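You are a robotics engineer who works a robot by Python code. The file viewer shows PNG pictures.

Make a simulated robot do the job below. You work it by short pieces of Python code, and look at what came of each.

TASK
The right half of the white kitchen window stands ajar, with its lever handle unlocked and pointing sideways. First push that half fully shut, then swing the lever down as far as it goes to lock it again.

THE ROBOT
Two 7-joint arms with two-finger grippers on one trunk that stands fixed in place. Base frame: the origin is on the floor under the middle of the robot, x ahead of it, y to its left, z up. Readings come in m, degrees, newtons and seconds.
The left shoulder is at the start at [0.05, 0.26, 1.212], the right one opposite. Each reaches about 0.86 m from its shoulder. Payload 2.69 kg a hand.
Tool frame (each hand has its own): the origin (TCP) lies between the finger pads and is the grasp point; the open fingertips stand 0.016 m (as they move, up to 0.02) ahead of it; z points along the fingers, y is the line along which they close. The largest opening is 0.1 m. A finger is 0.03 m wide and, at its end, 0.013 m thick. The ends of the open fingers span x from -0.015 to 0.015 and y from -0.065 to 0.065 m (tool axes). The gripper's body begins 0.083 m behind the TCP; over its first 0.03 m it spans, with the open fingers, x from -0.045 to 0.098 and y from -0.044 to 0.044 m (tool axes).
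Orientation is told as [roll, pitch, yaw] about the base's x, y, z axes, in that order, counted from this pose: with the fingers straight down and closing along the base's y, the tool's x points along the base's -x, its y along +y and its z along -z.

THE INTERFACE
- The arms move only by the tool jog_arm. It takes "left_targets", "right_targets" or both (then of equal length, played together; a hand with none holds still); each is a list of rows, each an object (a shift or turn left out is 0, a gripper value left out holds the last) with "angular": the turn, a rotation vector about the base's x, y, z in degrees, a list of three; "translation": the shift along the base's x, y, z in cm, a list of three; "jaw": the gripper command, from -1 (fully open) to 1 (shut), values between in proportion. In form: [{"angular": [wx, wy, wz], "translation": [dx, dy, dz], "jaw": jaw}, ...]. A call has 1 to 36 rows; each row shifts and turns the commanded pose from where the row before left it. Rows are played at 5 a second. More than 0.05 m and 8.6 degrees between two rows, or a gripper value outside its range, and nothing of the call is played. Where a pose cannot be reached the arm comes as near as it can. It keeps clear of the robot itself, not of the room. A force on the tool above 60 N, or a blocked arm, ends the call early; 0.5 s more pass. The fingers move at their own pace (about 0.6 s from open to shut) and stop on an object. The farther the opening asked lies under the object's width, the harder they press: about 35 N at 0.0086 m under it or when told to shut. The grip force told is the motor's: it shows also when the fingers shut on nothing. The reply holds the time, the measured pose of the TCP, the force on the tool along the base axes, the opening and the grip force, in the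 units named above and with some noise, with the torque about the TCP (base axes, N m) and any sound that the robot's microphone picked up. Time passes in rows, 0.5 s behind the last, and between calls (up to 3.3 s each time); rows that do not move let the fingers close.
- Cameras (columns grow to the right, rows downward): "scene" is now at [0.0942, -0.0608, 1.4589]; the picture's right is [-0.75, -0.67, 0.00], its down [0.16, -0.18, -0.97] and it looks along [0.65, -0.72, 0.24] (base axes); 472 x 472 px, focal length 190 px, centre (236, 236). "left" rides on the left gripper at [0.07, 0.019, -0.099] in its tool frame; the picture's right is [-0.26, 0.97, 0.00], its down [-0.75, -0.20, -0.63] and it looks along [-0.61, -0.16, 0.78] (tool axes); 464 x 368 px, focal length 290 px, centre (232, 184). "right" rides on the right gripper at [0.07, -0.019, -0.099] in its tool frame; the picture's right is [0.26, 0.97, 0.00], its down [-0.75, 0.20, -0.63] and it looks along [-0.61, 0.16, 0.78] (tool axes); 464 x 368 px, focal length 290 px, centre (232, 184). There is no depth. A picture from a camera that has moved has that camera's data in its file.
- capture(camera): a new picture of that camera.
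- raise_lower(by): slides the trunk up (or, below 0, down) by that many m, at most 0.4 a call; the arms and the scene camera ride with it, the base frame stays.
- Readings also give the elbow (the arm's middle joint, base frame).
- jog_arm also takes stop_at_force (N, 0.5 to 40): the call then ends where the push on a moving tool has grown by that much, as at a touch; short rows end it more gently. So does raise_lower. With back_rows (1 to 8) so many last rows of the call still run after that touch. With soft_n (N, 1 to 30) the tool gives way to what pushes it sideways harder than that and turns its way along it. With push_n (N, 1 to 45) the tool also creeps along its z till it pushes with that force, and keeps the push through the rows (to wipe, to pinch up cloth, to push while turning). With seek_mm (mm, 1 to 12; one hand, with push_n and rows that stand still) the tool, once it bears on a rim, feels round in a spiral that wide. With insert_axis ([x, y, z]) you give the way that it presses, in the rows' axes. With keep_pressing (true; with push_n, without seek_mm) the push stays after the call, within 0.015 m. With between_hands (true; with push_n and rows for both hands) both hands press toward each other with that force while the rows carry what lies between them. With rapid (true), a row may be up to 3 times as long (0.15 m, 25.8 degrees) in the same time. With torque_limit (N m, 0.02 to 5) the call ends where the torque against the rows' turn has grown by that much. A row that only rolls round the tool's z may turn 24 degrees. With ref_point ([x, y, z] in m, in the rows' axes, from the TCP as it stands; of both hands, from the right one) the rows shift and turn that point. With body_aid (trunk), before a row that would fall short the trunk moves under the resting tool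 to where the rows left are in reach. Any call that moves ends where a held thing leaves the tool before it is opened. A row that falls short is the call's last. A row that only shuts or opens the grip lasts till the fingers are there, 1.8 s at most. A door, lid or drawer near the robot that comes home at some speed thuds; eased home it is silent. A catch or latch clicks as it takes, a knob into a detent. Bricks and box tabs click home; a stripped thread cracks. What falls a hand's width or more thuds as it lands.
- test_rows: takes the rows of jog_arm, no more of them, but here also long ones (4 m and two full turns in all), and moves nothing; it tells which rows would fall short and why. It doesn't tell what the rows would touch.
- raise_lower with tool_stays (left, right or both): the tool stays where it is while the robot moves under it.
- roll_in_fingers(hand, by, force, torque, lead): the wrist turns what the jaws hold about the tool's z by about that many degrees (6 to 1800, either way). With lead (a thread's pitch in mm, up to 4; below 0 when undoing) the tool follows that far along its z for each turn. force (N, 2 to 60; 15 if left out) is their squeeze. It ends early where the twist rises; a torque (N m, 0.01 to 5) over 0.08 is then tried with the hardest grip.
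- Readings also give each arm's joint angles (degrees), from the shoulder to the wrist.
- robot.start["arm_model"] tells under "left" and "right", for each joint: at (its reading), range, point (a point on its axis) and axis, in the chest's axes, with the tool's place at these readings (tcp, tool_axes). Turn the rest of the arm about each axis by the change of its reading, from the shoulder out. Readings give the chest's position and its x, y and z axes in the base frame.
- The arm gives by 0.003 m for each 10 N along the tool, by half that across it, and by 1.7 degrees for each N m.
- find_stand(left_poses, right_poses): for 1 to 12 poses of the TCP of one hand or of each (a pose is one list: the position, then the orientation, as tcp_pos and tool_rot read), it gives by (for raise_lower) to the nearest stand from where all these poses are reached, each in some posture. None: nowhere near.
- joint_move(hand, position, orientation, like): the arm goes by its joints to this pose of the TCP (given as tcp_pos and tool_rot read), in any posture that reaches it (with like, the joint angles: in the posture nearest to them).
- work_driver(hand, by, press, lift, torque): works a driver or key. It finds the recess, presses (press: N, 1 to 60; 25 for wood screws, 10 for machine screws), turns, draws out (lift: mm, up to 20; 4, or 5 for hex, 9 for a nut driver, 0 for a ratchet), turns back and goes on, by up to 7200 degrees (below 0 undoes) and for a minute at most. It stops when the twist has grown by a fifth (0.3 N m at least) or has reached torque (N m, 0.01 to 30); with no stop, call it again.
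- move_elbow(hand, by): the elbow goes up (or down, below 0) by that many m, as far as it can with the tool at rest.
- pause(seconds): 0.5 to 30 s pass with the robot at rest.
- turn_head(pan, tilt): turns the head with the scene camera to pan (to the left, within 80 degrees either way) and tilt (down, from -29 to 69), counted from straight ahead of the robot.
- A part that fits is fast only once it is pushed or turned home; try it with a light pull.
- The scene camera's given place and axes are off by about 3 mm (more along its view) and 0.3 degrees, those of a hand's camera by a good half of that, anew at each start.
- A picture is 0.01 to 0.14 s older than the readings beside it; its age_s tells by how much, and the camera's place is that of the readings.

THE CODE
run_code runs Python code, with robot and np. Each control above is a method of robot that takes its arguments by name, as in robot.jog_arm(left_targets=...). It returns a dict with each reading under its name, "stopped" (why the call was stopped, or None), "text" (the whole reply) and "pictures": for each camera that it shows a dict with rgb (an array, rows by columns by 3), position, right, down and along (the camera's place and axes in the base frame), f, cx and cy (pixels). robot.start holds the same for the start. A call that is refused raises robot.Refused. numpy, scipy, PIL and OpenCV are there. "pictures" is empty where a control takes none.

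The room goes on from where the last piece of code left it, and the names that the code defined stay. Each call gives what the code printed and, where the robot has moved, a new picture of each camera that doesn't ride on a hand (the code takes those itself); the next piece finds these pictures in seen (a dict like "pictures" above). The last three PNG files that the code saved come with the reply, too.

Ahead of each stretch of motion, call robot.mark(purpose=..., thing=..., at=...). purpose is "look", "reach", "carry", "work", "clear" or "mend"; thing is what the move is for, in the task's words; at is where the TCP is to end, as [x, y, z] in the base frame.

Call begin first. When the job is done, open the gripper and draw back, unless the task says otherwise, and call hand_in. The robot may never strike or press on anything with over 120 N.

Request:
begin()

```text
The code runs in /workdir/runs/start0.
time: 0.0
left_tcp_pos: [0.4092, 0.2604, 1.3498]
left_tool_rot: [-0.2, 0.0, -0.1]
left_force: [-0.1, 0.2, 0.7]
left_moment: [-0.01, 0.0, -0.01]
left_finger_gap: 0.1001
left_grip_force: 0.2
left_joint angles: [140.5, 42.6, -100.1, 87.6, -52.4, 115.2, -129.7]
left_elbow: [0.2168, 0.4693, 1.4058]
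right_tcp_pos: [0.4094, -0.2607, 1.3389]
right_tool_rot: [0.1, 0.0, 0.1]
right_force: [1.1, -0.4, 0.0]
right_moment: [-0.01, -0.01, -0.02]
right_finger_gap: 0.1003
right_grip_force: 0.0
right_joint angles: [137.8, 43.8, -97.3, 89.7, -53.9, 115.2, -128.1]
right_elbow: [0.2206, -0.4717, 1.3982]
trunk travel left (down, up): [-0.27, 0.053]
chest position: [-0.0, -0.0007, 1.2122]
chest axes: [[1.0, 0.0, 0.0], [0.0, 1.0, 0.0], [0.0, 0.0, 1.0]]
head pan, tilt: [-48.3, -13.8]
at 0 s; pictures: scene
```

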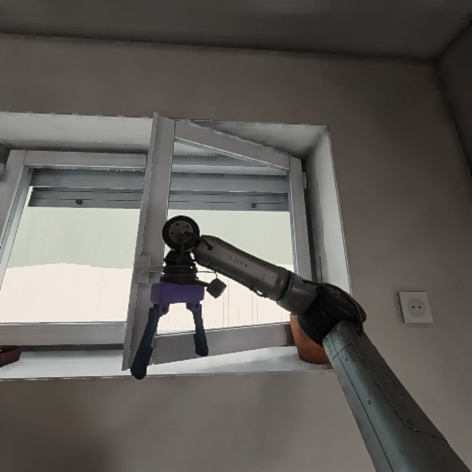

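```python
from PIL import Image
import json
print(robot.start.keys())
print(robot.start['arm_model'])
def save(p,name,scale=2,crop=None):
    im=Image.fromarray(np.asarray(p['rgb']).astype(np.uint8))
    if crop: im=im.crop(crop)
    im=im.resize((int(im.width*scale),int(im.height*scale)),Image.LANCZOS)
    im.save(name)
pics={}
for c in ['scene','left','right']:
    r=robot.capture(camera=c)
    p=r['pictures'][c]; pics[c+'0']=p
    print(c,{k:v for k,v in p.items() if k!='rgb'})
    save(p,c+'.png')
```

```text
dict_keys(['stopped', 'text', 'time', 'left_tcp_pos', 'left_tool_rot', 'left_force', 'left_moment', 'left_finger_gap', 'left_grip_force', 'left_joint angles', 'left_elbow', 'right_tcp_pos', 'right_tool_rot', 'right_force', 'right_moment', 'right_finger_gap', 'right_grip_force', 'right_joint angles', 'right_elbow', 'trunk travel left (down, up)', 'chest position', 'chest axes', 'head pan, tilt', 'pictures', 'arm_model'])
{'left': {'at': [140.54, 42.6, -100.08, 87.61, -52.41, 115.16, -129.67], 'range': [[-66.0, 170.0], [-23.0, 147.0], [-147.0, 147.0], [2.0, 144.0], [-164.0, 164.0], [-115.0, 115.0], [-172.0, 172.0]], 'point': [[0.05, 0.1914, 0.0], [0.05, 0.26, 0.0], [0.0963, 0.327, 0.0563], [0.2155, 0.4689, 0.1956], [0.2836, 0.4118, 0.2503], [0.4093, 0.2603, 0.3431], [0.4093, 0.2602, 0.2881]], 'axis': [[0.0, -1.0, 0.0], [-0.7721, 0.0, 0.6355], [-0.4678, -0.6769, -0.5683], [0.6848, 0.1289, -0.7172], [-0.5777, 0.6959, -0.4266], [0.7697, 0.6384, -0.0009], [-0.0003, 0.0019, 1.0]], 'slides': [False, False, False, False, False, False, False], 'tcp': [0.4094, 0.26, 0.1381], 'tool_axes': [[-1.0, -0.0001, -0.0003], [-0.0001, 1.0, -0.0019], [0.0003, -0.0019, -1.0]]}, 'right': {'at': [137.77, 43.82, -97.29, 89.68, -53.93, 115.16, -128.06], 'range': [[-66.0, 170.0], [-23.0, 147.0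], [-147.0, 147.0], [2.0, 144.0], [-164.0, 164.0], [-115.0, 115.0], [-172.0, 172.0]], 'point': [[0.05, -0.1914, 0.0], [0.05, -0.26, 0.0], [0.098, -0.3286, 0.0529], [0.2211, -0.4742, 0.1848], [0.2879, -0.4152, 0.2391], [0.4094, -0.2603, 0.3318], [0.4094, -0.2602, 0.2768]], 'axis': [[0.0, -1.0, 0.0], [0.7405, 0.0, -0.6721], [0.4849, -0.6924, 0.5343], [-0.6754, 0.0916, 0.7317], [0.5582, 0.7118, 0.4262], [-0.7871, 0.6168, 0.0009], [0.0, 0.0015, -1.0]], 'slides': [False, False, False, False, False, False, False], 'tcp': [0.4094, -0.26, 0.1268], 'tool_axes': [[-1.0, 0.0003, 0.0], [0.0003, 1.0, 0.0015], [0.0, 0.0015, -1.0]]}}
scene {'position': array([ 0.0942, -0.0608,  1.4589]), 'right': array([-0.7465, -0.6654,  0.    ]), 'down': array([ 0.1592, -0.1786, -0.971 ]), 'along': array([ 0.6461, -0.7248,  0.2393]), 'f': 190.5, 'cx': 236.0, 'cy': 236.0, 'age_s': 0.036}
left {'position': array([0.34  , 0.2795, 1.4497]), 'right': array([ 0.2581,  0.9661, -0.0018]), 'down': array([ 0.7495, -0.199 ,  0.6314]), 'along': array([ 0.6097, -0.1644, -0.7754]), 'f': 290.5, 'cx': 232.0, 'cy': 184.0, 'age_s': 0.041}
right {'position': array([ 0.3399, -0.2778,  1.4381]), 'right': array([-0.2575,  0.9662,  0.0017]), 'down': array([0.7501, 0.1988, 0.6307]), 'along': array([ 0.6092,  0.1637, -0.776 ]), 'f': 290.5, 'cx': 232.0, 'cy': 184.0, 'age_s': 0.026}
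at 0 s; pictures: scene.png, left.png, right.png
```

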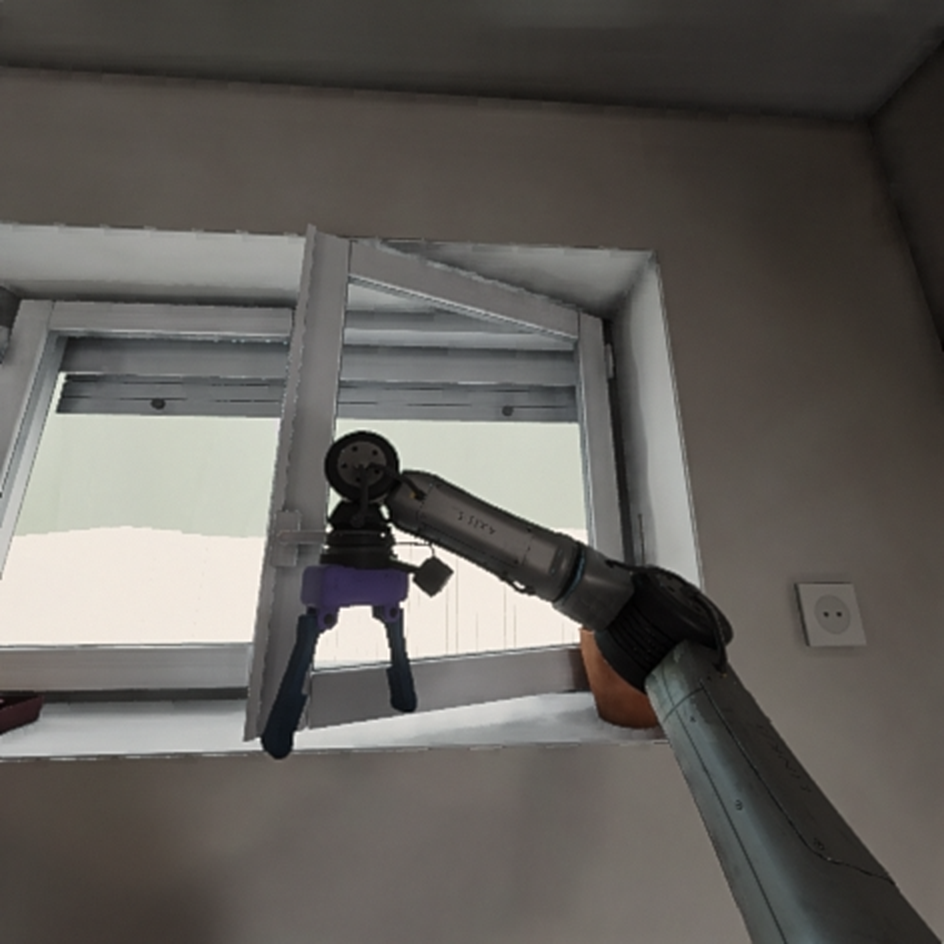

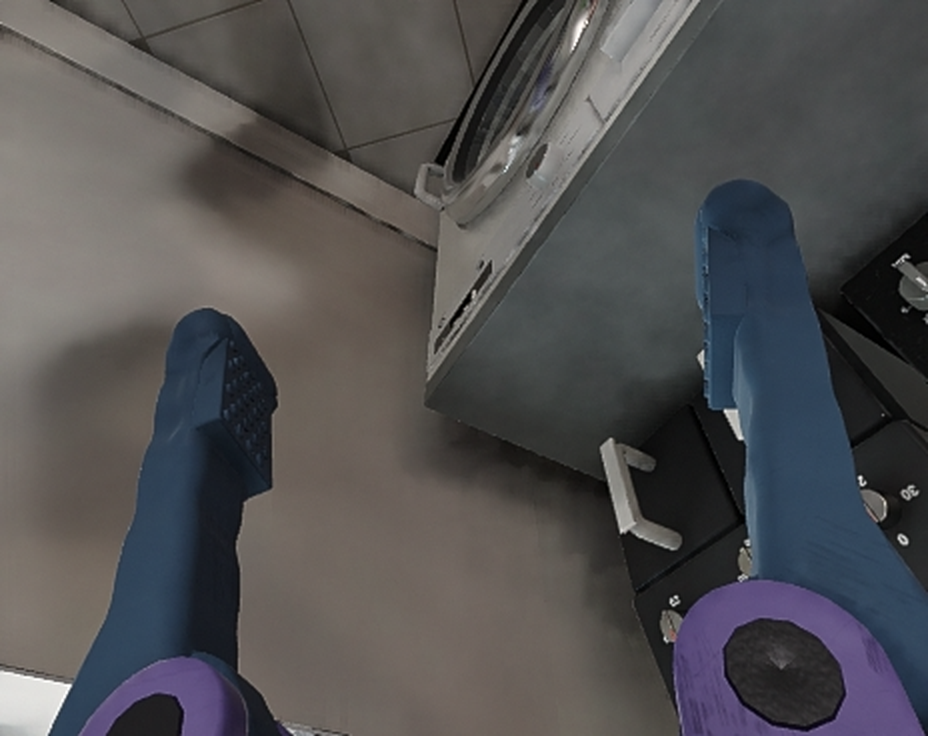

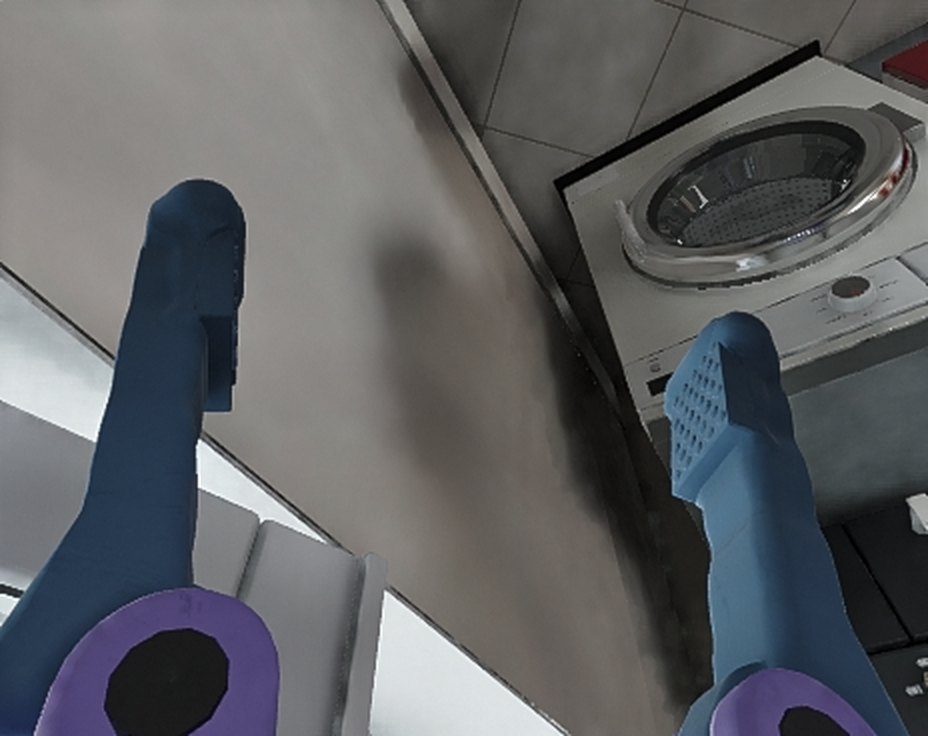

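```python
p=pics['scene0']
save(p,'a.png',8,(110,230,230,390))
save(p,'b.png',6,(130,95,350,230))
save(p,'c.png',6,(200,260,370,390))
```

```text
at 0 s; pictures: a.png, b.png, c.png
```

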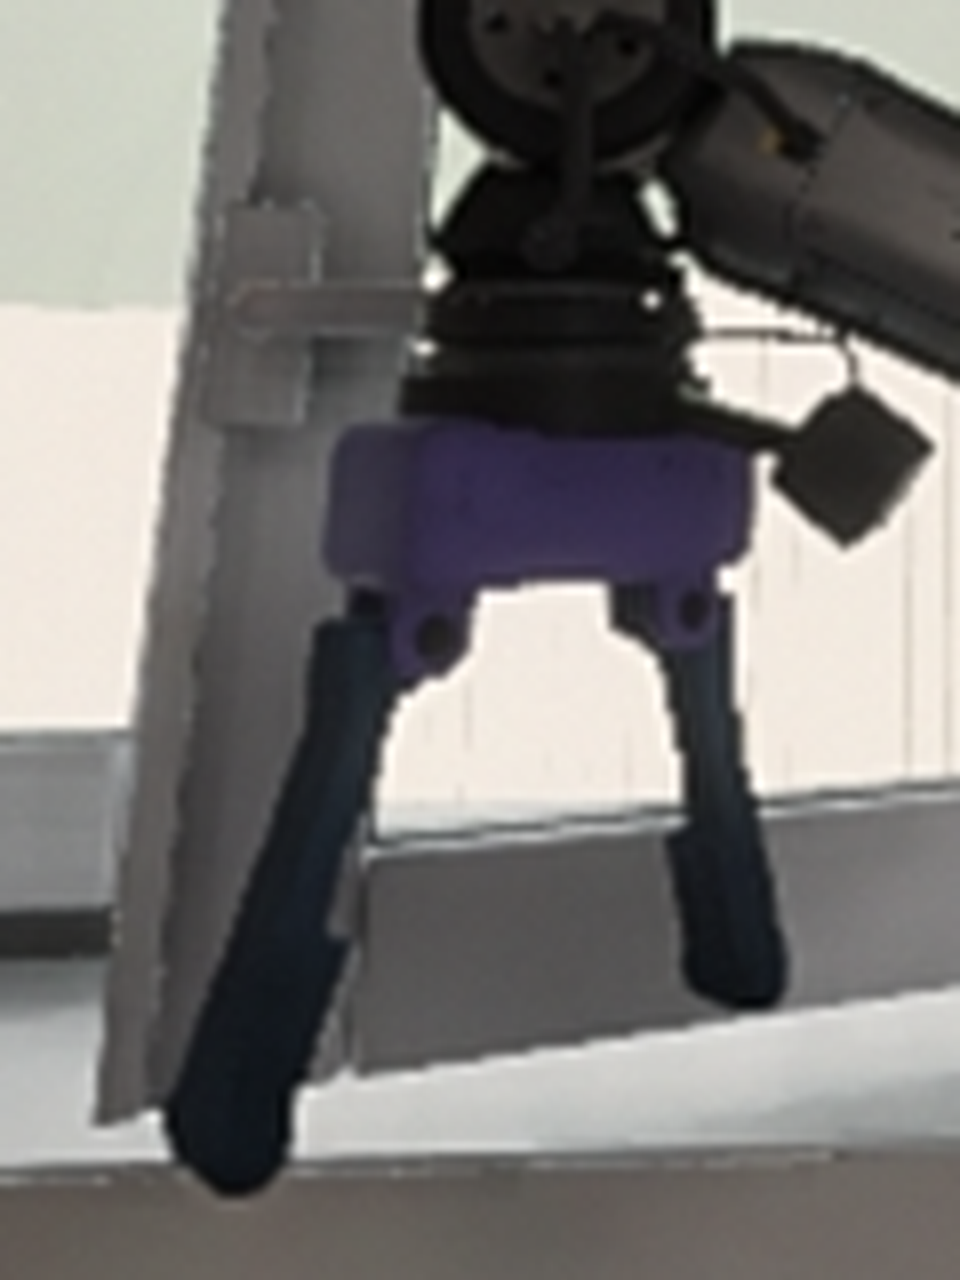

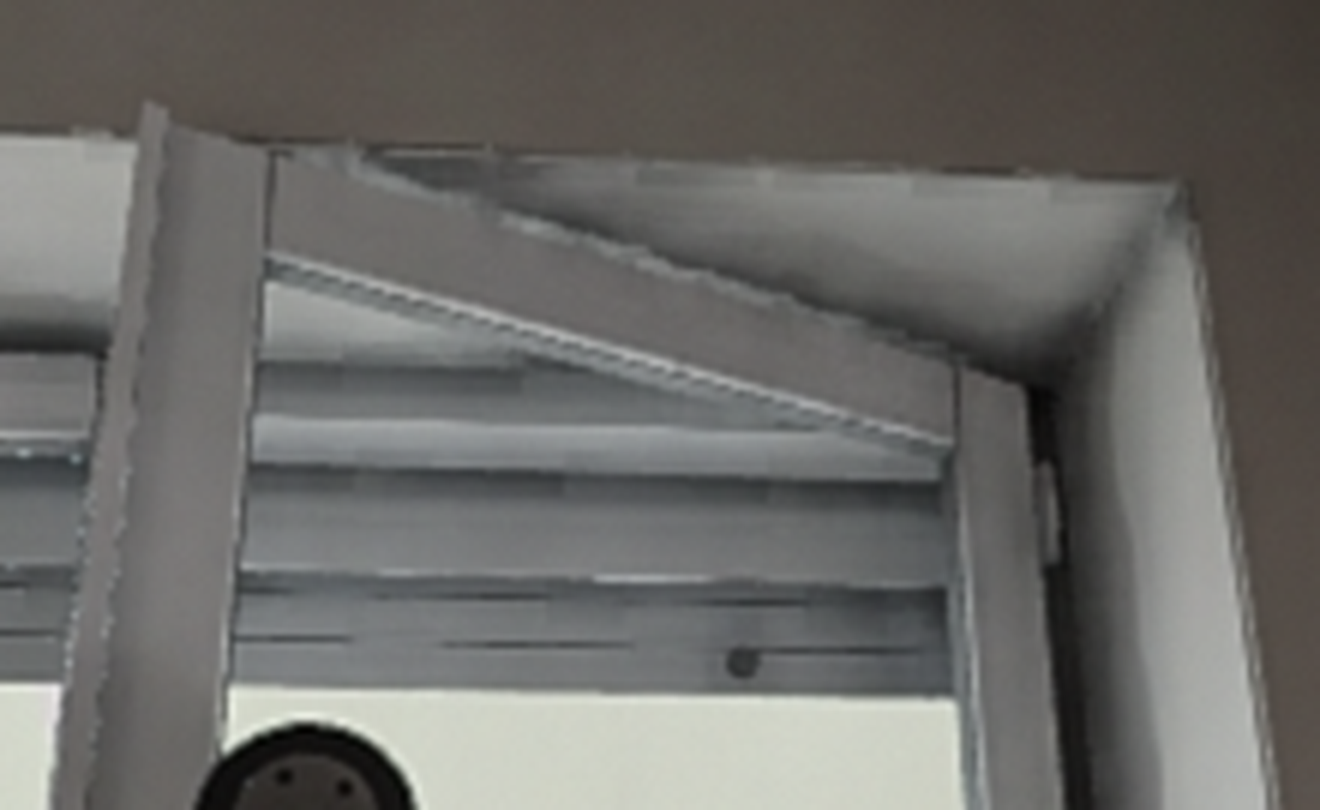

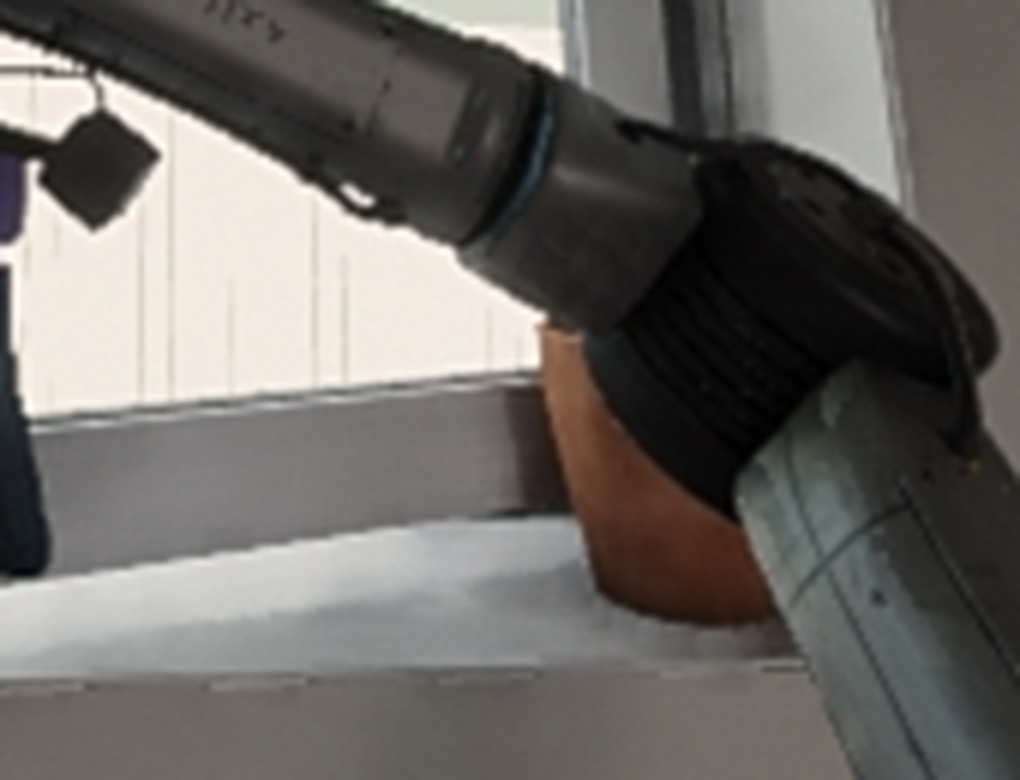

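```python
np.set_printoptions(precision=4,suppress=True)
def ray(p,u,v):
    d=np.array(p['along'])+np.array(p['right'])*(u-p['cx'])/p['f']+np.array(p['down'])*(v-p['cy'])/p['f']
    return np.array(p['position']),d/np.linalg.norm(d)
def tri(obs):
    A=np.zeros((3,3));b=np.zeros(3)
    for p,u,v in obs:
        o,d=ray(p,u,v);M=np.eye(3)-np.outer(d,d);A+=M;b+=M@o
    X=np.linalg.solve(A,b)
    return X,[np.round(np.array(proj(p,X))-[u,v],1) for p,u,v in obs]
def proj(p,X):
    d=np.array(X)-np.array(p['position']);z=d@p['along']
    return p['cx']+p['f']*(d@p['right'])/z,p['cy']+p['f']*(d@p['down'])/z
def hit(p,u,v,n,c):
    o,d=ray(p,u,v);n=np.array(n,float);return o+d*(c-o@n)/(d@n)
def hdir(p,a,b):
    n=np.cross(ray(p,*a)[1],ray(p,*b)[1]);d=np.cross(n,[0,0,1]);d/=np.linalg.norm(d);return d,np.degrees(np.arctan2(d[1],d[0]))
S=pics['scene0'];R=pics['right0'];L=pics['left0']
print(tri([(S,122.1,370.4),(R,192.5,279)]))
print(tri([(S,154.4,364.4),(R,130.5,260)]))
print('wall top',hdir(S,(0,111.5),(327.5,125.5)))
print('ceil',hdir(S,(0,33),(434,60)))
print('sill',hdir(S,(0,380),(333,371)))
print('sill R',hdir(R,(0,133),(284,367)))
print('sash top',hdir(S,(130+270/6,95+255/6),(130+950/6,95+440/6)))
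print('sash bot',hdir(S,(154.4,364.4),(200+440/6,260+518/6)))
save(R,'a.png',5,(60,200,260,368))
save(S,'b.png',6,(0,290,170,400))
save(S,'c.png',6,(0,100,170,230))
```

```text
(array([ 0.5971, -0.2497,  1.273 ]), [array([-0.1, -0.1]), array([-0.1, -0.2])])
(array([ 0.5773, -0.3113,  1.2738]), [array([-0.6, -0.7]), array([-0.7, -2.1])])
wall top (array([-0.7109, -0.7032,  0.    ]), np.float64(-135.31201672180626))
ceil (array([-0.711 , -0.7032,  0.    ]), np.float64(-135.31753259966283))
sill (array([ 0.7064,  0.7078, -0.    ]), np.float64(45.05945275009091))
sill R (array([-0.7113, -0.7029,  0.    ]), np.float64(-135.3397957438861))
sash top (array([-0.435 , -0.9004,  0.    ]), np.float64(-115.78512028870263))
sash bot (array([ 0.4217,  0.9067, -0.    ]), np.float64(65.05729941404098))
at 0 s; pictures: a.png, b.png, c.png
```

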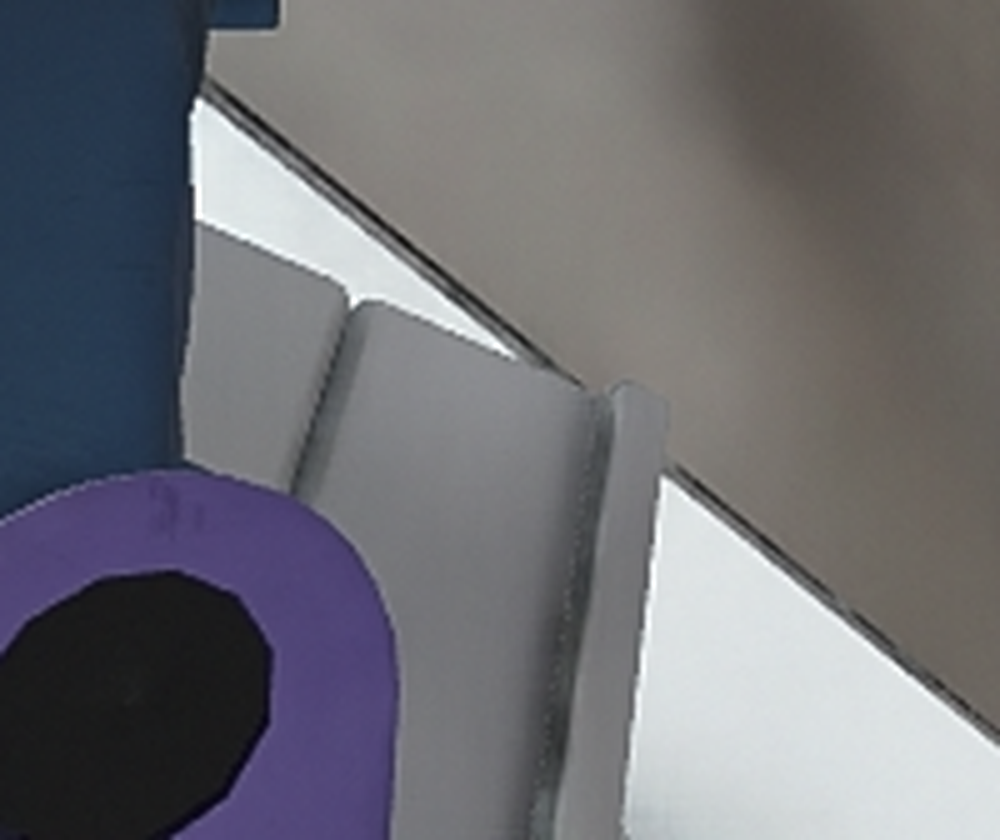

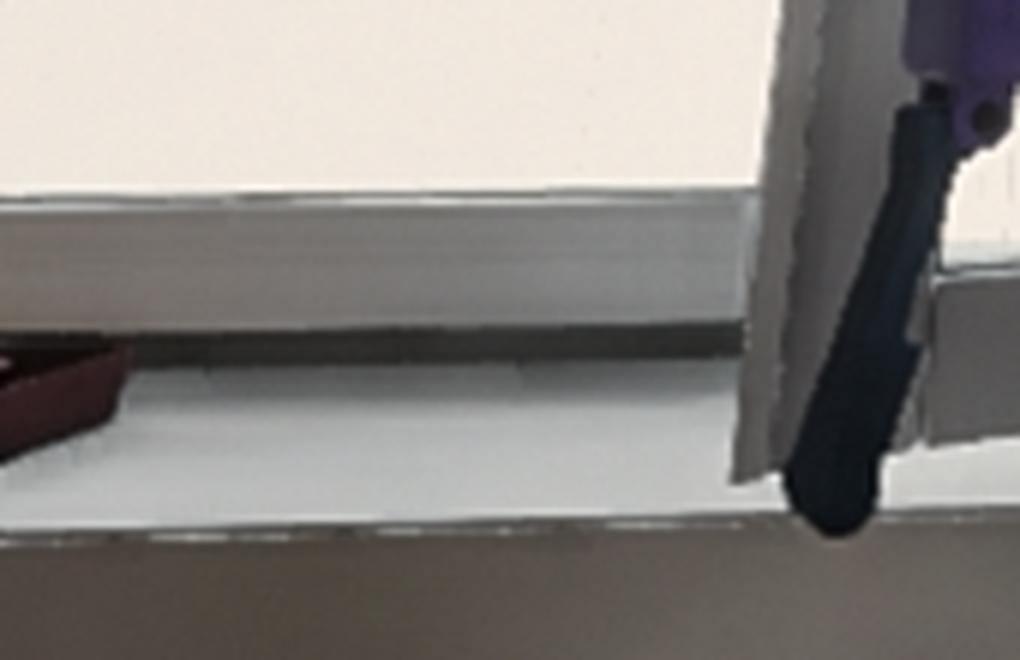

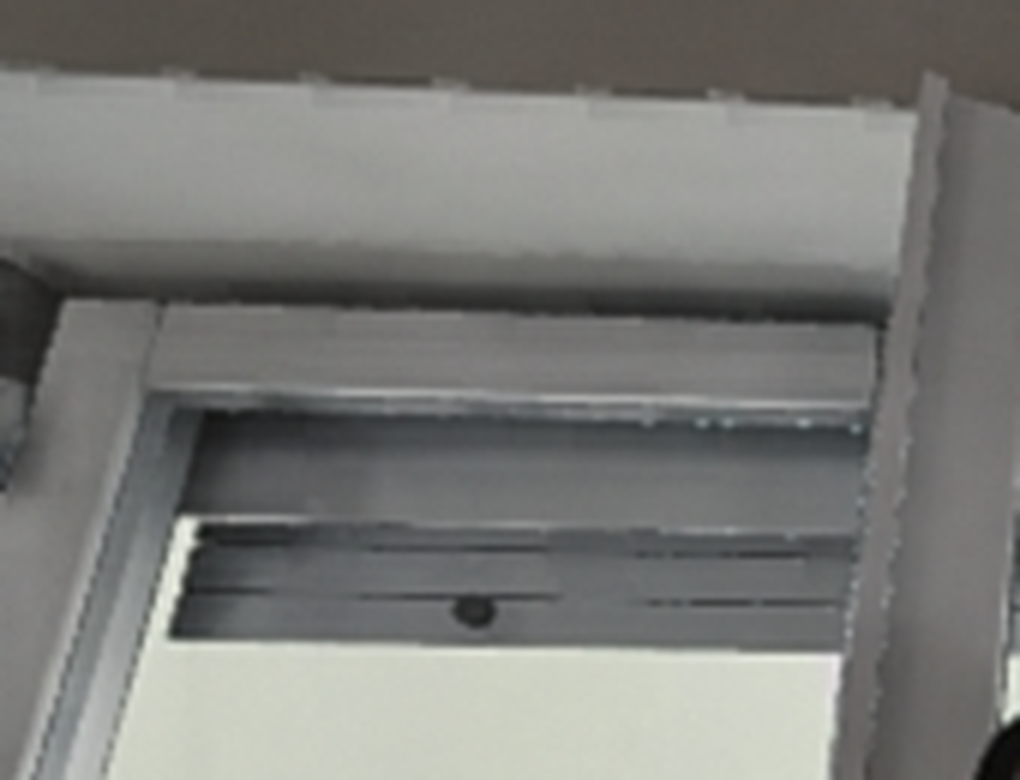

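```python
aw=np.radians(44.7);A=np.array([np.cos(aw),np.sin(aw),0]);D=np.array([np.sin(aw),-np.cos(aw),0]);Z=np.array([0,0,1.])
def W(X): return np.array([X@A,X@D,X[2]])
def B(a,d,z): return a*A+d*D+z*Z
J,e=tri([(S,154.0,364.5),(R,60+352/5,200+300/5)]);print(J,e,W(J))
C,e=tri([(S,121.8,370.8),(R,60+668/5,200+398/5)]);print(C,e,W(C))
asr=np.radians(64.6);As=np.array([np.cos(asr),np.sin(asr),0]);Ds=np.array([np.sin(asr),-np.cos(asr),0])
print(J@Ds,C@Ds,J@As,C@As)
c=J@Ds
for nm,uv in dict(top_hinge=(130+1027/6,95+388/6),topJ=(130+273/6,95+150/6),topJ2=(130+957/6,95+365/6),hinge=(130+1048/6,95+510/6),plate_tl=(110+225/8,230+205/8),plate_br=(110+305/8,230+425/8),striptop=(130+145/6,95+100/6)).items():
    X=hit(S,*uv,Ds,c);print(nm,X,W(X),X@As)
for off in [0.01,0.04,0.05,0.06]:
    for nm,uv in dict(plate_tl=(110+225/8,230+205/8),plate_br=(110+305/8,230+425/8),lever_l=(110+228/8,230+308/8),lever_t=(110+400/8,230+288/8),lever_b=(110+400/8,230+336/8)).items():
        X=hit(S,*uv,Ds,c-off);print(off,nm,X,W(X),X@As)
# left sash
for uv in [(130/6,290+334/6),(740/6,290+321/6)]:
    print('Lbot',W(hit(S,*uv,Z,J[2])))
zt=hit(S,130+273/6,95+150/6,Ds,c)[2]
for uv in [(65/6,100+299/6),(165/6,100+303/6),(878/6,100+325/6)]:
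    print('Ltop',W(hit(S,*uv,Z,zt)))
# sill edge
o1,d1=ray(S,100,377.7);o2,d2=ray(R,240,331)
M=np.array([[d1@D,-d2@D],[d1[2],-d2[2]]]);t=np.linalg.solve(M,[ (o2-o1)@D,(o2-o1)[2]]);print('sill',W(o1+t[0]*d1))
print('tcpR',W(np.array(robot.start['right_tcp_pos'])),'elbow',W(np.array(robot.start['right_elbow'])),'shR',W(np.array([.05,-.26,1.212])),'shL',W(np.array([.05,.26,1.212])),'tcpL',W(np.array(robot.start['left_tcp_pos'])))
```

```text
[ 0.579  -0.3115  1.2729] [array([-0.5, -0.6]), array([-0.6, -1.8])] [0.1925 0.6287 1.2729]
[ 0.5969 -0.2488  1.273 ] [array([-0.2, -0.3]), array([-0.2, -0.8])] [0.2493 0.5967 1.273 ]
0.6566695542028739 0.6459477151297764 -0.03300551963718387 0.03127345733234771
top_hinge [ 0.3591 -0.7746  1.9681] [-0.2896  0.8032  1.9681] -0.545670545690086
topJ [ 0.5795 -0.3106  1.9715] [0.1934 0.6284 1.9715] -0.03201925952219034
topJ2 [ 0.3852 -0.7197  1.9692] [-0.2324  0.7825  1.9692] -0.4848889452983516
hinge [ 0.3554 -0.7824  1.874 ] [-0.2977  0.8061  1.874 ] -0.5542995171705728
plate_tl [ 0.605  -0.2568  1.5269] [0.2494 0.6081 1.5269] 0.027550632374273406
plate_br [ 0.592  -0.2841  1.4585] [0.2209 0.6184 1.4585] -0.002745058485842887
striptop [ 0.6071 -0.2524  1.9778] [0.254  0.6064 1.9778] 0.03236981945598694
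0.01 plate_tl [ 0.5956 -0.2532  1.5257] [0.2453 0.5989 1.5257] 0.026779449453398958
0.01 plate_br [ 0.5829 -0.2801  1.4585] [0.2173 0.6091 1.4585] -0.002960862731963854
0.01 lever_l [ 0.5938 -0.2571  1.4938] [0.2412 0.6004 1.4938] 0.02242801781255153
0.01 lever_t [ 0.5727 -0.3015  1.5016] [0.195  0.6172 1.5016] -0.026719864437372988
0.01 lever_b [ 0.5721 -0.3027  1.4863] [0.1937 0.6176 1.4863] -0.028080243540356906
0.04 plate_tl [ 0.5676 -0.2424  1.5219] [0.2329 0.5715 1.5219] 0.024465900690775592
0.04 plate_br [ 0.5555 -0.2678  1.4585] [0.2065 0.5811 1.4585] -0.0036082754703267036
0.04 lever_l [ 0.5658 -0.2461  1.4918] [0.229  0.5729 1.4918] 0.020358248502165787
0.04 lever_t [ 0.5459 -0.288   1.4992] [0.1854 0.5887 1.4992] -0.02603623100530158
0.04 lever_b [ 0.5453 -0.2892  1.4847] [0.1842 0.5891 1.4847] -0.027320397840707156
0.05 plate_tl [ 0.5582 -0.2388  1.5207] [0.2288 0.5624 1.5207] 0.023694717769901168
0.05 plate_br [ 0.5464 -0.2637  1.4585] [0.2029 0.5717 1.4585] -0.00382407971644767
0.05 lever_l [ 0.5565 -0.2425  1.4912] [0.225  0.5637 1.4912] 0.019668325398703865
0.05 lever_t [ 0.537  -0.2835  1.4984] [0.1822 0.5792 1.4984] -0.025808353194611104
0.05 lever_b [ 0.5364 -0.2847  1.4842] [0.181  0.5797 1.4842] -0.027067115940823942
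0.06 plate_tl [ 0.5488 -0.2352  1.5194] [0.2246 0.5532 1.5194] 0.022923534849026782
0.06 plate_br [ 0.5373 -0.2596  1.4585] [0.1993 0.5624 1.4585] -0.004039883962568554
0.06 lever_l [ 0.5471 -0.2388  1.4905] [0.2209 0.5546 1.4905] 0.01897840229524197
0.06 lever_t [ 0.528  -0.279   1.4976] [0.179  0.5697 1.4976] -0.025580475383920602
0.06 lever_b [ 0.5275 -0.2802  1.4837] [0.1779 0.5702 1.4837] -0.026813834040940673
Lbot [0.6442 0.7876 1.2729]
Lbot [0.3453 0.7935 1.2729]
Ltop [0.882  0.807  1.9715]
Ltop [0.82   0.8076 1.9715]
Ltop [0.356  0.8057 1.9715]
sill [0.3201 0.6463 1.24  ]
tcpR [0.1076 0.4733 1.3389] elbow [-0.175   0.4905  1.3982] shR [-0.1473  0.22    1.212 ] shL [ 0.2184 -0.1496  1.212 ] tcpL [0.474  0.1027 1.3498]
at 0 s; pictures: none, as the robot has not moved
```

```python
from scipy.spatial.transform import Rotation as Rot, Slerp
R0=np.diag([-1.,1,-1])
def Rof(rpy): return Rot.from_euler('xyz',rpy,degrees=True).as_matrix()@R0
def rpyof(Rm): return Rot.from_matrix(Rm@R0.T).as_euler('xyz',degrees=True)
def rows_from(poses,jaws=None):
    rows=[]
    for i in range(1,len(poses)):
        (p0,Ra),(p1,Rb)=poses[i-1],poses[i]
        r=dict(translation=[float(x) for x in (p1-p0)*100],angular=[float(x) for x in Rot.from_matrix(Rb@Ra.T).as_rotvec(degrees=True)])
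        if jaws is not None and jaws[i-1] is not None: r['jaw']=float(jaws[i-1])
        rows.append(r)
    return rows
def rotm(ax,deg): return Rot.from_rotvec(np.array(ax)*np.radians(deg)).as_matrix()
am=robot.start['arm_model']['right']
def fk(q,chest=np.array([0,-0.0007,1.2122])):
    Rm=np.eye(3);t=np.zeros(3);pts=[]
    for i in range(7):
        pt=np.array(am['point'][i]);ax=np.array(am['axis'][i]);ax=ax/np.linalg.norm(ax)
        pts.append(Rm@pt+t+chest)
        Ri=rotm(ax,q[i]-am['at'][i]);t=t+Rm@(pt-Ri@pt);Rm=Rm@Ri
    return Rm@np.array(am['tcp'])+t+chest,Rm@np.array(am['tool_axes']).T,pts
from scipy.optimize import least_squares
lo,hi=np.array(am['range']).T
def ik(p,Rm,q0):
    def f(q):
        pp,RR,_=fk(q)
        return np.r_[(pp-p)*1000,Rot.from_matrix(RR@Rm.T).as_rotvec(degrees=True)*3,(q-q0)*0.03]
    s=least_squares(f,np.clip(q0,lo+.01,hi-.01),bounds=(lo,hi));return s.x,np.linalg.norm(s.fun[:6])
p0=np.array(robot.start['right_tcp_pos']);Rc=Rof(robot.start['right_tool_rot'])
H=B(-0.297,0.80,0)
G=(c-0.045)*Ds+(-0.045)*As+1.491*Z
SP=(c-0.045)*Ds+(0.012)*As+1.491*Z
pre=G-0.08*Ds
plans={}
for sgn in [1,-1]:
    Rt=np.c_[sgn*As,sgn*Z,Ds]
    sl=Slerp([0,1],Rot.from_matrix([Rc,Rt]))
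    w0=p0-0.205*Rc[:,2];w1=pre-0.205*Ds
    poses=[]
    N=20
    for s in np.linspace(0,1,N+1):
        Rm=sl(s).as_matrix();w=w0+(w1-w0)*s
        poses.append((w+0.205*Rm[:,2],Rm))
    plans[sgn]=list(poses)
    poses.append((G,Rt))
    for t in [5,10,15,20]:
        Q=rotm(Z,-t);poses.append((H+Q@(G-H),Q@Rt))
    Gs,Rs=poses[-1];SPs=H+Q@(SP-H)
    for t in [15,30,45,60,75,90]:
        Q=rotm(D,t);poses.append((SPs+Q@(Gs-SPs),Q@Rs))
    r=robot.test_rows(right_targets=rows_from(poses));print(sgn,r['text'])
    q=np.array(robot.start['right_joint angles'])
    for i,(p,Rm) in enumerate(poses):
        q,e=ik(p,Rm,q)
        if i%2==0 or i>20: print(i,np.round(q),round(e,1),W(p),'gap',round(c-p@Ds,3),W(fk(q)[2][3]))
```

```text
1 every row is in reach
0 [ 138.   44.  -98.   90.  -54.  115. -128.] 0.0 [0.1076 0.4733 1.3389] gap 0.175 [-0.1773  0.4926  1.3976]
2 [ 138.   45.  -97.   93.  -57.  105. -118.] 0.0 [0.139  0.4688 1.337 ] gap 0.169 [-0.1822  0.4924  1.3971]
4 [ 139.   45.  -97.   97.  -62.   95. -108.] 0.0 [0.1673 0.4693 1.3415] gap 0.158 [-0.1868  0.4914  1.3976]
6 [140.  46. -98. 100. -69.  87. -97.] 0.0 [0.1905 0.4738 1.352 ] gap 0.146 [-0.1915  0.4894  1.3995]
8 [142.  46. -99. 103. -77.  81. -84.] 0.0 [0.2073 0.4812 1.3675] gap 0.134 [-0.1962  0.4863  1.4027]
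10 [ 144.   46. -100.  106.  -86.   77.  -71.] 0.0 [0.2164 0.4904 1.3869] gap 0.122 [-0.2008  0.4824  1.4069]
12 [ 146.   46. -101.  108.  -96.   75.  -57.] 0.0 [0.2172 0.4999 1.4089] gap 0.113 [-0.205   0.4778  1.4117]
14 [ 148.   46. -102.  111. -106.   77.  -43.] 0.0 [0.2094 0.5084 1.4318] gap 0.107 [-0.2087  0.473   1.4167]
16 [ 150.   45. -103.  114. -114.   82.  -30.] 0.0 [0.1931 0.5145 1.4541] gap 0.107 [-0.212   0.4678  1.4221]
18 [ 152.   45. -104.  116. -122.   88.  -18.] 0.0 [0.1692 0.5171 1.4743] gap 0.113 [-0.2148  0.462   1.4279]
20 [ 154.   44. -105.  118. -127.   97.   -7.] 0.0 [0.1387 0.5152 1.491 ] gap 0.125 [-0.2173  0.4555  1.4341]
21 [ 148.   45. -109.  109. -134.   87.  -11.] 0.0 [0.1659 0.5905 1.491 ] gap 0.045 [-0.2069  0.4727  1.4176]
22 [ 145.   41. -111.  100. -137.   86.  -10.] 0.0 [0.1824 0.6316 1.491 ] gap 0.001 [-0.1803  0.4753  1.4204]
23 [ 141.   37. -113.   91. -140.   84.  -11.] 0.0 [0.1952 0.674  1.491 ] gap -0.044 [-0.1528  0.4772  1.4204]
24 [ 138.   33. -115.   80. -141.   82.  -11.] 0.0 [0.2043 0.7174 1.491 ] gap -0.087 [-0.1234  0.4784  1.4175]
25 [ 134.   29. -116.   67. -142.   79.  -13.] 0.0 [0.2096 0.7614 1.491 ] gap -0.131 [-0.0906  0.4784  1.411 ]
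26 [ 131.   30. -114.   69. -145.   80.    3.] 0.0 [0.2116 0.7614 1.4762] gap -0.131 [-0.0916  0.4867  1.4   ]
27 [ 128.   31. -111.   70. -148.   82.   18.] 0.0 [0.2173 0.7614 1.4625] gap -0.133 [-0.088   0.4936  1.3886]
28 [ 125.   30. -108.   70. -151.   83.   33.] 0.0 [0.2263 0.7614 1.4507] gap -0.136 [-0.0802  0.4988  1.3773]
29 [ 122.   29. -105.   68. -153.   83.   48.] 0.0 [0.2381 0.7614 1.4416] gap -0.14 [-0.0686  0.5019  1.3665]
30 [ 119.   27. -101.   66. -156.   84.   62.] 0.0 [0.2519 0.7614 1.4359] gap -0.145 [-0.054   0.5026  1.3567]
31 [ 117.   25.  -98.   62. -158.   83.   76.] 0.0 [0.2666 0.7614 1.434 ] gap -0.15 [-0.0373  0.5007  1.3484]
-1 right hand would fall short: row 17, 18, 19, 20, 21, 22, 23, 24, 25 (row 17: joint 1, 7 at its end (1 is at the shoulder); short by 0.015 m and 6.0 degrees; another posture of the arm reaches the last pose; with body_aid the robot looks for a place from which the rows are in reach)
0 [ 138.   44.  -98.   90.  -54.  115. -128.] 0.0 [0.1076 0.4733 1.3389] gap 0.175 [-0.1773  0.4926  1.3976]
2 [ 141.   44. -101.   93.  -61.  115. -136.] 0.0 [0.098  0.4912 1.3363] gap 0.161 [-0.1866  0.4862  1.405 ]
4 [ 143.   45. -103.   97.  -69.  115. -143.] 0.0 [0.0915 0.5086 1.3391] gap 0.147 [-0.1933  0.4822  1.409 ]
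6 [ 145.   45. -104.  100.  -77.  115. -149.] 0.0 [0.0881 0.5243 1.3471] gap 0.134 [-0.1987  0.4791  1.4118]
8 [ 147.   45. -105.  103.  -85.  114. -156.] 0.0 [0.0879 0.5374 1.3598] gap 0.121 [-0.2036  0.4754  1.4152]
10 [ 148.   45. -105.  106.  -93.  112. -162.] 0.0 [0.0907 0.5468 1.3765] gap 0.112 [-0.2081  0.4713  1.419 ]
12 [ 150.   45. -106.  108. -100.  109. -168.] 0.0 [0.0962 0.5517 1.3965] gap 0.105 [-0.2122  0.4667  1.4233]
14 [ 156.   44. -112.  111. -105.  104. -172.] 0.0 [0.1042 0.5514 1.4189] gap 0.103 [-0.2211  0.4515  1.437 ]
16 [ 170.   38. -128.  114. -104.   89. -172.] 2.1 [0.1143 0.5454 1.4428] gap 0.105 [-0.2391  0.3968  1.4766]
18 [ 170.   37. -127.  117. -113.   88. -172.] 9.3 [0.126  0.5334 1.4672] gap 0.112 [-0.237   0.3947  1.4787]
20 [ 170.   36. -126.  120. -122.   87. -172.] 16.0 [0.1387 0.5152 1.491 ] gap 0.125 [-0.2336  0.3917  1.4817]
21 [ 170.   32. -140.  110. -125.   71. -172.] 9.9 [0.1659 0.5905 1.491 ] gap 0.045 [-0.2181  0.3834  1.4911]
22 [ 168.   25. -147.  101. -121.   65. -172.] 2.8 [0.1824 0.6316 1.491 ] gap 0.001 [-0.1831  0.3676  1.5062]
23 [ 161.   23. -147.   92. -123.   67. -172.] 5.9 [0.1952 0.674  1.491 ] gap -0.044 [-0.1482  0.386   1.4984]
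24 [ 154.   21. -147.   82. -125.   68. -172.] 11.1 [0.2043 0.7174 1.491 ] gap -0.087 [-0.1155  0.4045  1.485 ]
25 [ 147.   19. -147.   71. -127.   67. -172.] 18.1 [0.2096 0.7614 1.491 ] gap -0.131 [-0.0852  0.4223  1.4664]
26 [ 145.   20. -144.   69. -124.   69. -165.] 0.0 [0.2116 0.7614 1.4762] gap -0.131 [-0.0818  0.4287  1.4604]
27 [ 143.   21. -142.   70. -127.   70. -149.] 0.0 [0.2173 0.7614 1.4625] gap -0.133 [-0.0798  0.4369  1.4527]
28 [ 141.   21. -139.   70. -129.   72. -133.] 0.0 [0.2263 0.7614 1.4507] gap -0.136 [-0.0738  0.4445  1.4438]
29 [ 138.   21. -136.   68. -131.   73. -119.] 0.0 [0.2381 0.7614 1.4416] gap -0.14 [-0.0643  0.4508  1.4342]
30 [ 135.   20. -133.   66. -133.   74. -105.] 0.0 [0.2519 0.7614 1.4359] gap -0.145 [-0.0521  0.4553  1.4243]
31 [ 132.   19. -130.   62. -135.   75.  -91.] 0.0 [0.2666 0.7614 1.434 ] gap -0.15 [-0.0378  0.4577  1.4145]
at 0 s; pictures: scene
```

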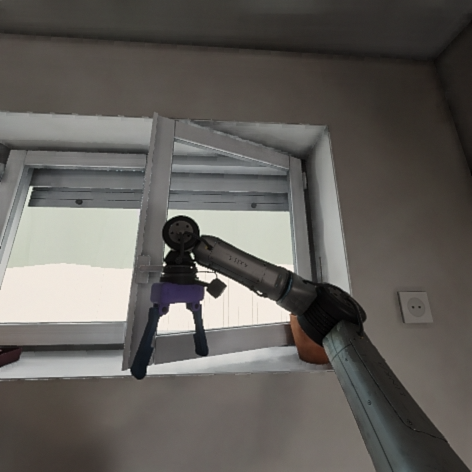

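```python
Rt=np.c_[As,Z,Ds]
pre=G-0.085*Ds
sl=Slerp([0,1],Rot.from_matrix([Rc,Rt]))
w0=p0-0.205*Rc[:,2];w1=pre-0.205*Ds
N=20
v=np.ones(N);v[0]=v[-1]=.35;v[1]=v[-2]=.7;ss=np.r_[0,np.cumsum(v)/v.sum()];ss[-1]=1
poses=[];jaws=[]
for s in ss:
    Rm=sl(s).as_matrix();w=w0+(w1-w0)*(1-(1-s)**1.7)
    p=w+0.205*Rm[:,2];poses.append((p,Rm))
    jaws.append(-1+0.9*min(1,s*1.5))
    tips=[p+Rm@np.array([x,y,0.02]) for x in(-.015,.015) for y in (-.065,.065)]+[p+Rm@np.array([.1,y,-.083]) for y in (-.044,.044)]
    print(round(s,2),round(min(c-t@Ds for t in tips),3),end='; ')
rows=rows_from(poses,jaws[1:])
print(max(np.linalg.norm(r['angular']) for r in rows))
t=robot.test_rows(right_targets=rows)['text'];print(t)
if 'every row' in t:
    robot.mark(purpose='reach',thing='lever handle of the right window half',at=[float(x) for x in pre])
    r=robot.jog_arm(right_targets=rows);print(r['text'])
    cmd=poses[-1]
    for cam in ['scene','right']:
        pics[cam+'1']=robot.capture(camera=cam)['pictures'][cam];save(pics[cam+'1'],cam+'.png',2.5)
```

```text
0.0 0.134; 0.02 0.136; 0.06 0.14; 0.11 0.145; 0.17 0.148; 0.22 0.149; 0.28 0.149; 0.33 0.147; 0.39 0.14; 0.44 0.131; 0.5 0.123; 0.56 0.116; 0.61 0.11; 0.67 0.105; 0.72 0.102; 0.78 0.1; 0.83 0.1; 0.89 0.102; 0.94 0.105; 0.98 0.108; 1.0 0.11; 7.49300646794275
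every row is in reach
time: 4.5
left_tcp_pos: [0.4092, 0.2605, 1.3497]
left_tool_rot: [-0.2, 0.0, -0.1]
left_force: [-0.6, 0.1, 0.4]
left_moment: [-0.01, -0.03, -0.01]
left_finger_gap: 0.1001
left_grip_force: 0.1
left_joint angles: [140.5, 42.6, -100.1, 87.6, -52.4, 115.2, -129.7]
left_elbow: [0.2168, 0.4693, 1.4058]
right_tcp_pos: [0.4559, -0.2651, 1.4916]
right_tool_rot: [90.4, 0.2, -115.4]
right_force: [-0.2, -0.7, 0.7]
right_moment: [0.02, 0.02, 0.0]
right_finger_gap: 0.0547
right_grip_force: 0.0
right_joint angles: [152.8, 44.1, -102.9, 118.9, -127.6, 98.5, -7.5]
right_elbow: [0.1671, -0.4784, 1.4371]
right joints allow a turn about the tool's z of: [190.0, -170.0]
trunk travel left (down, up): [-0.27, 0.053]
chest position: [-0.0, -0.0006, 1.212]
chest axes: [[1.0, 0.0, -0.0001], [0.0, 1.0, -0.0002], [0.0001, 0.0002, 1.0]]
head pan, tilt: [-48.3, -13.8]
at 4 s; pictures: scene, scene.png, right.png
```

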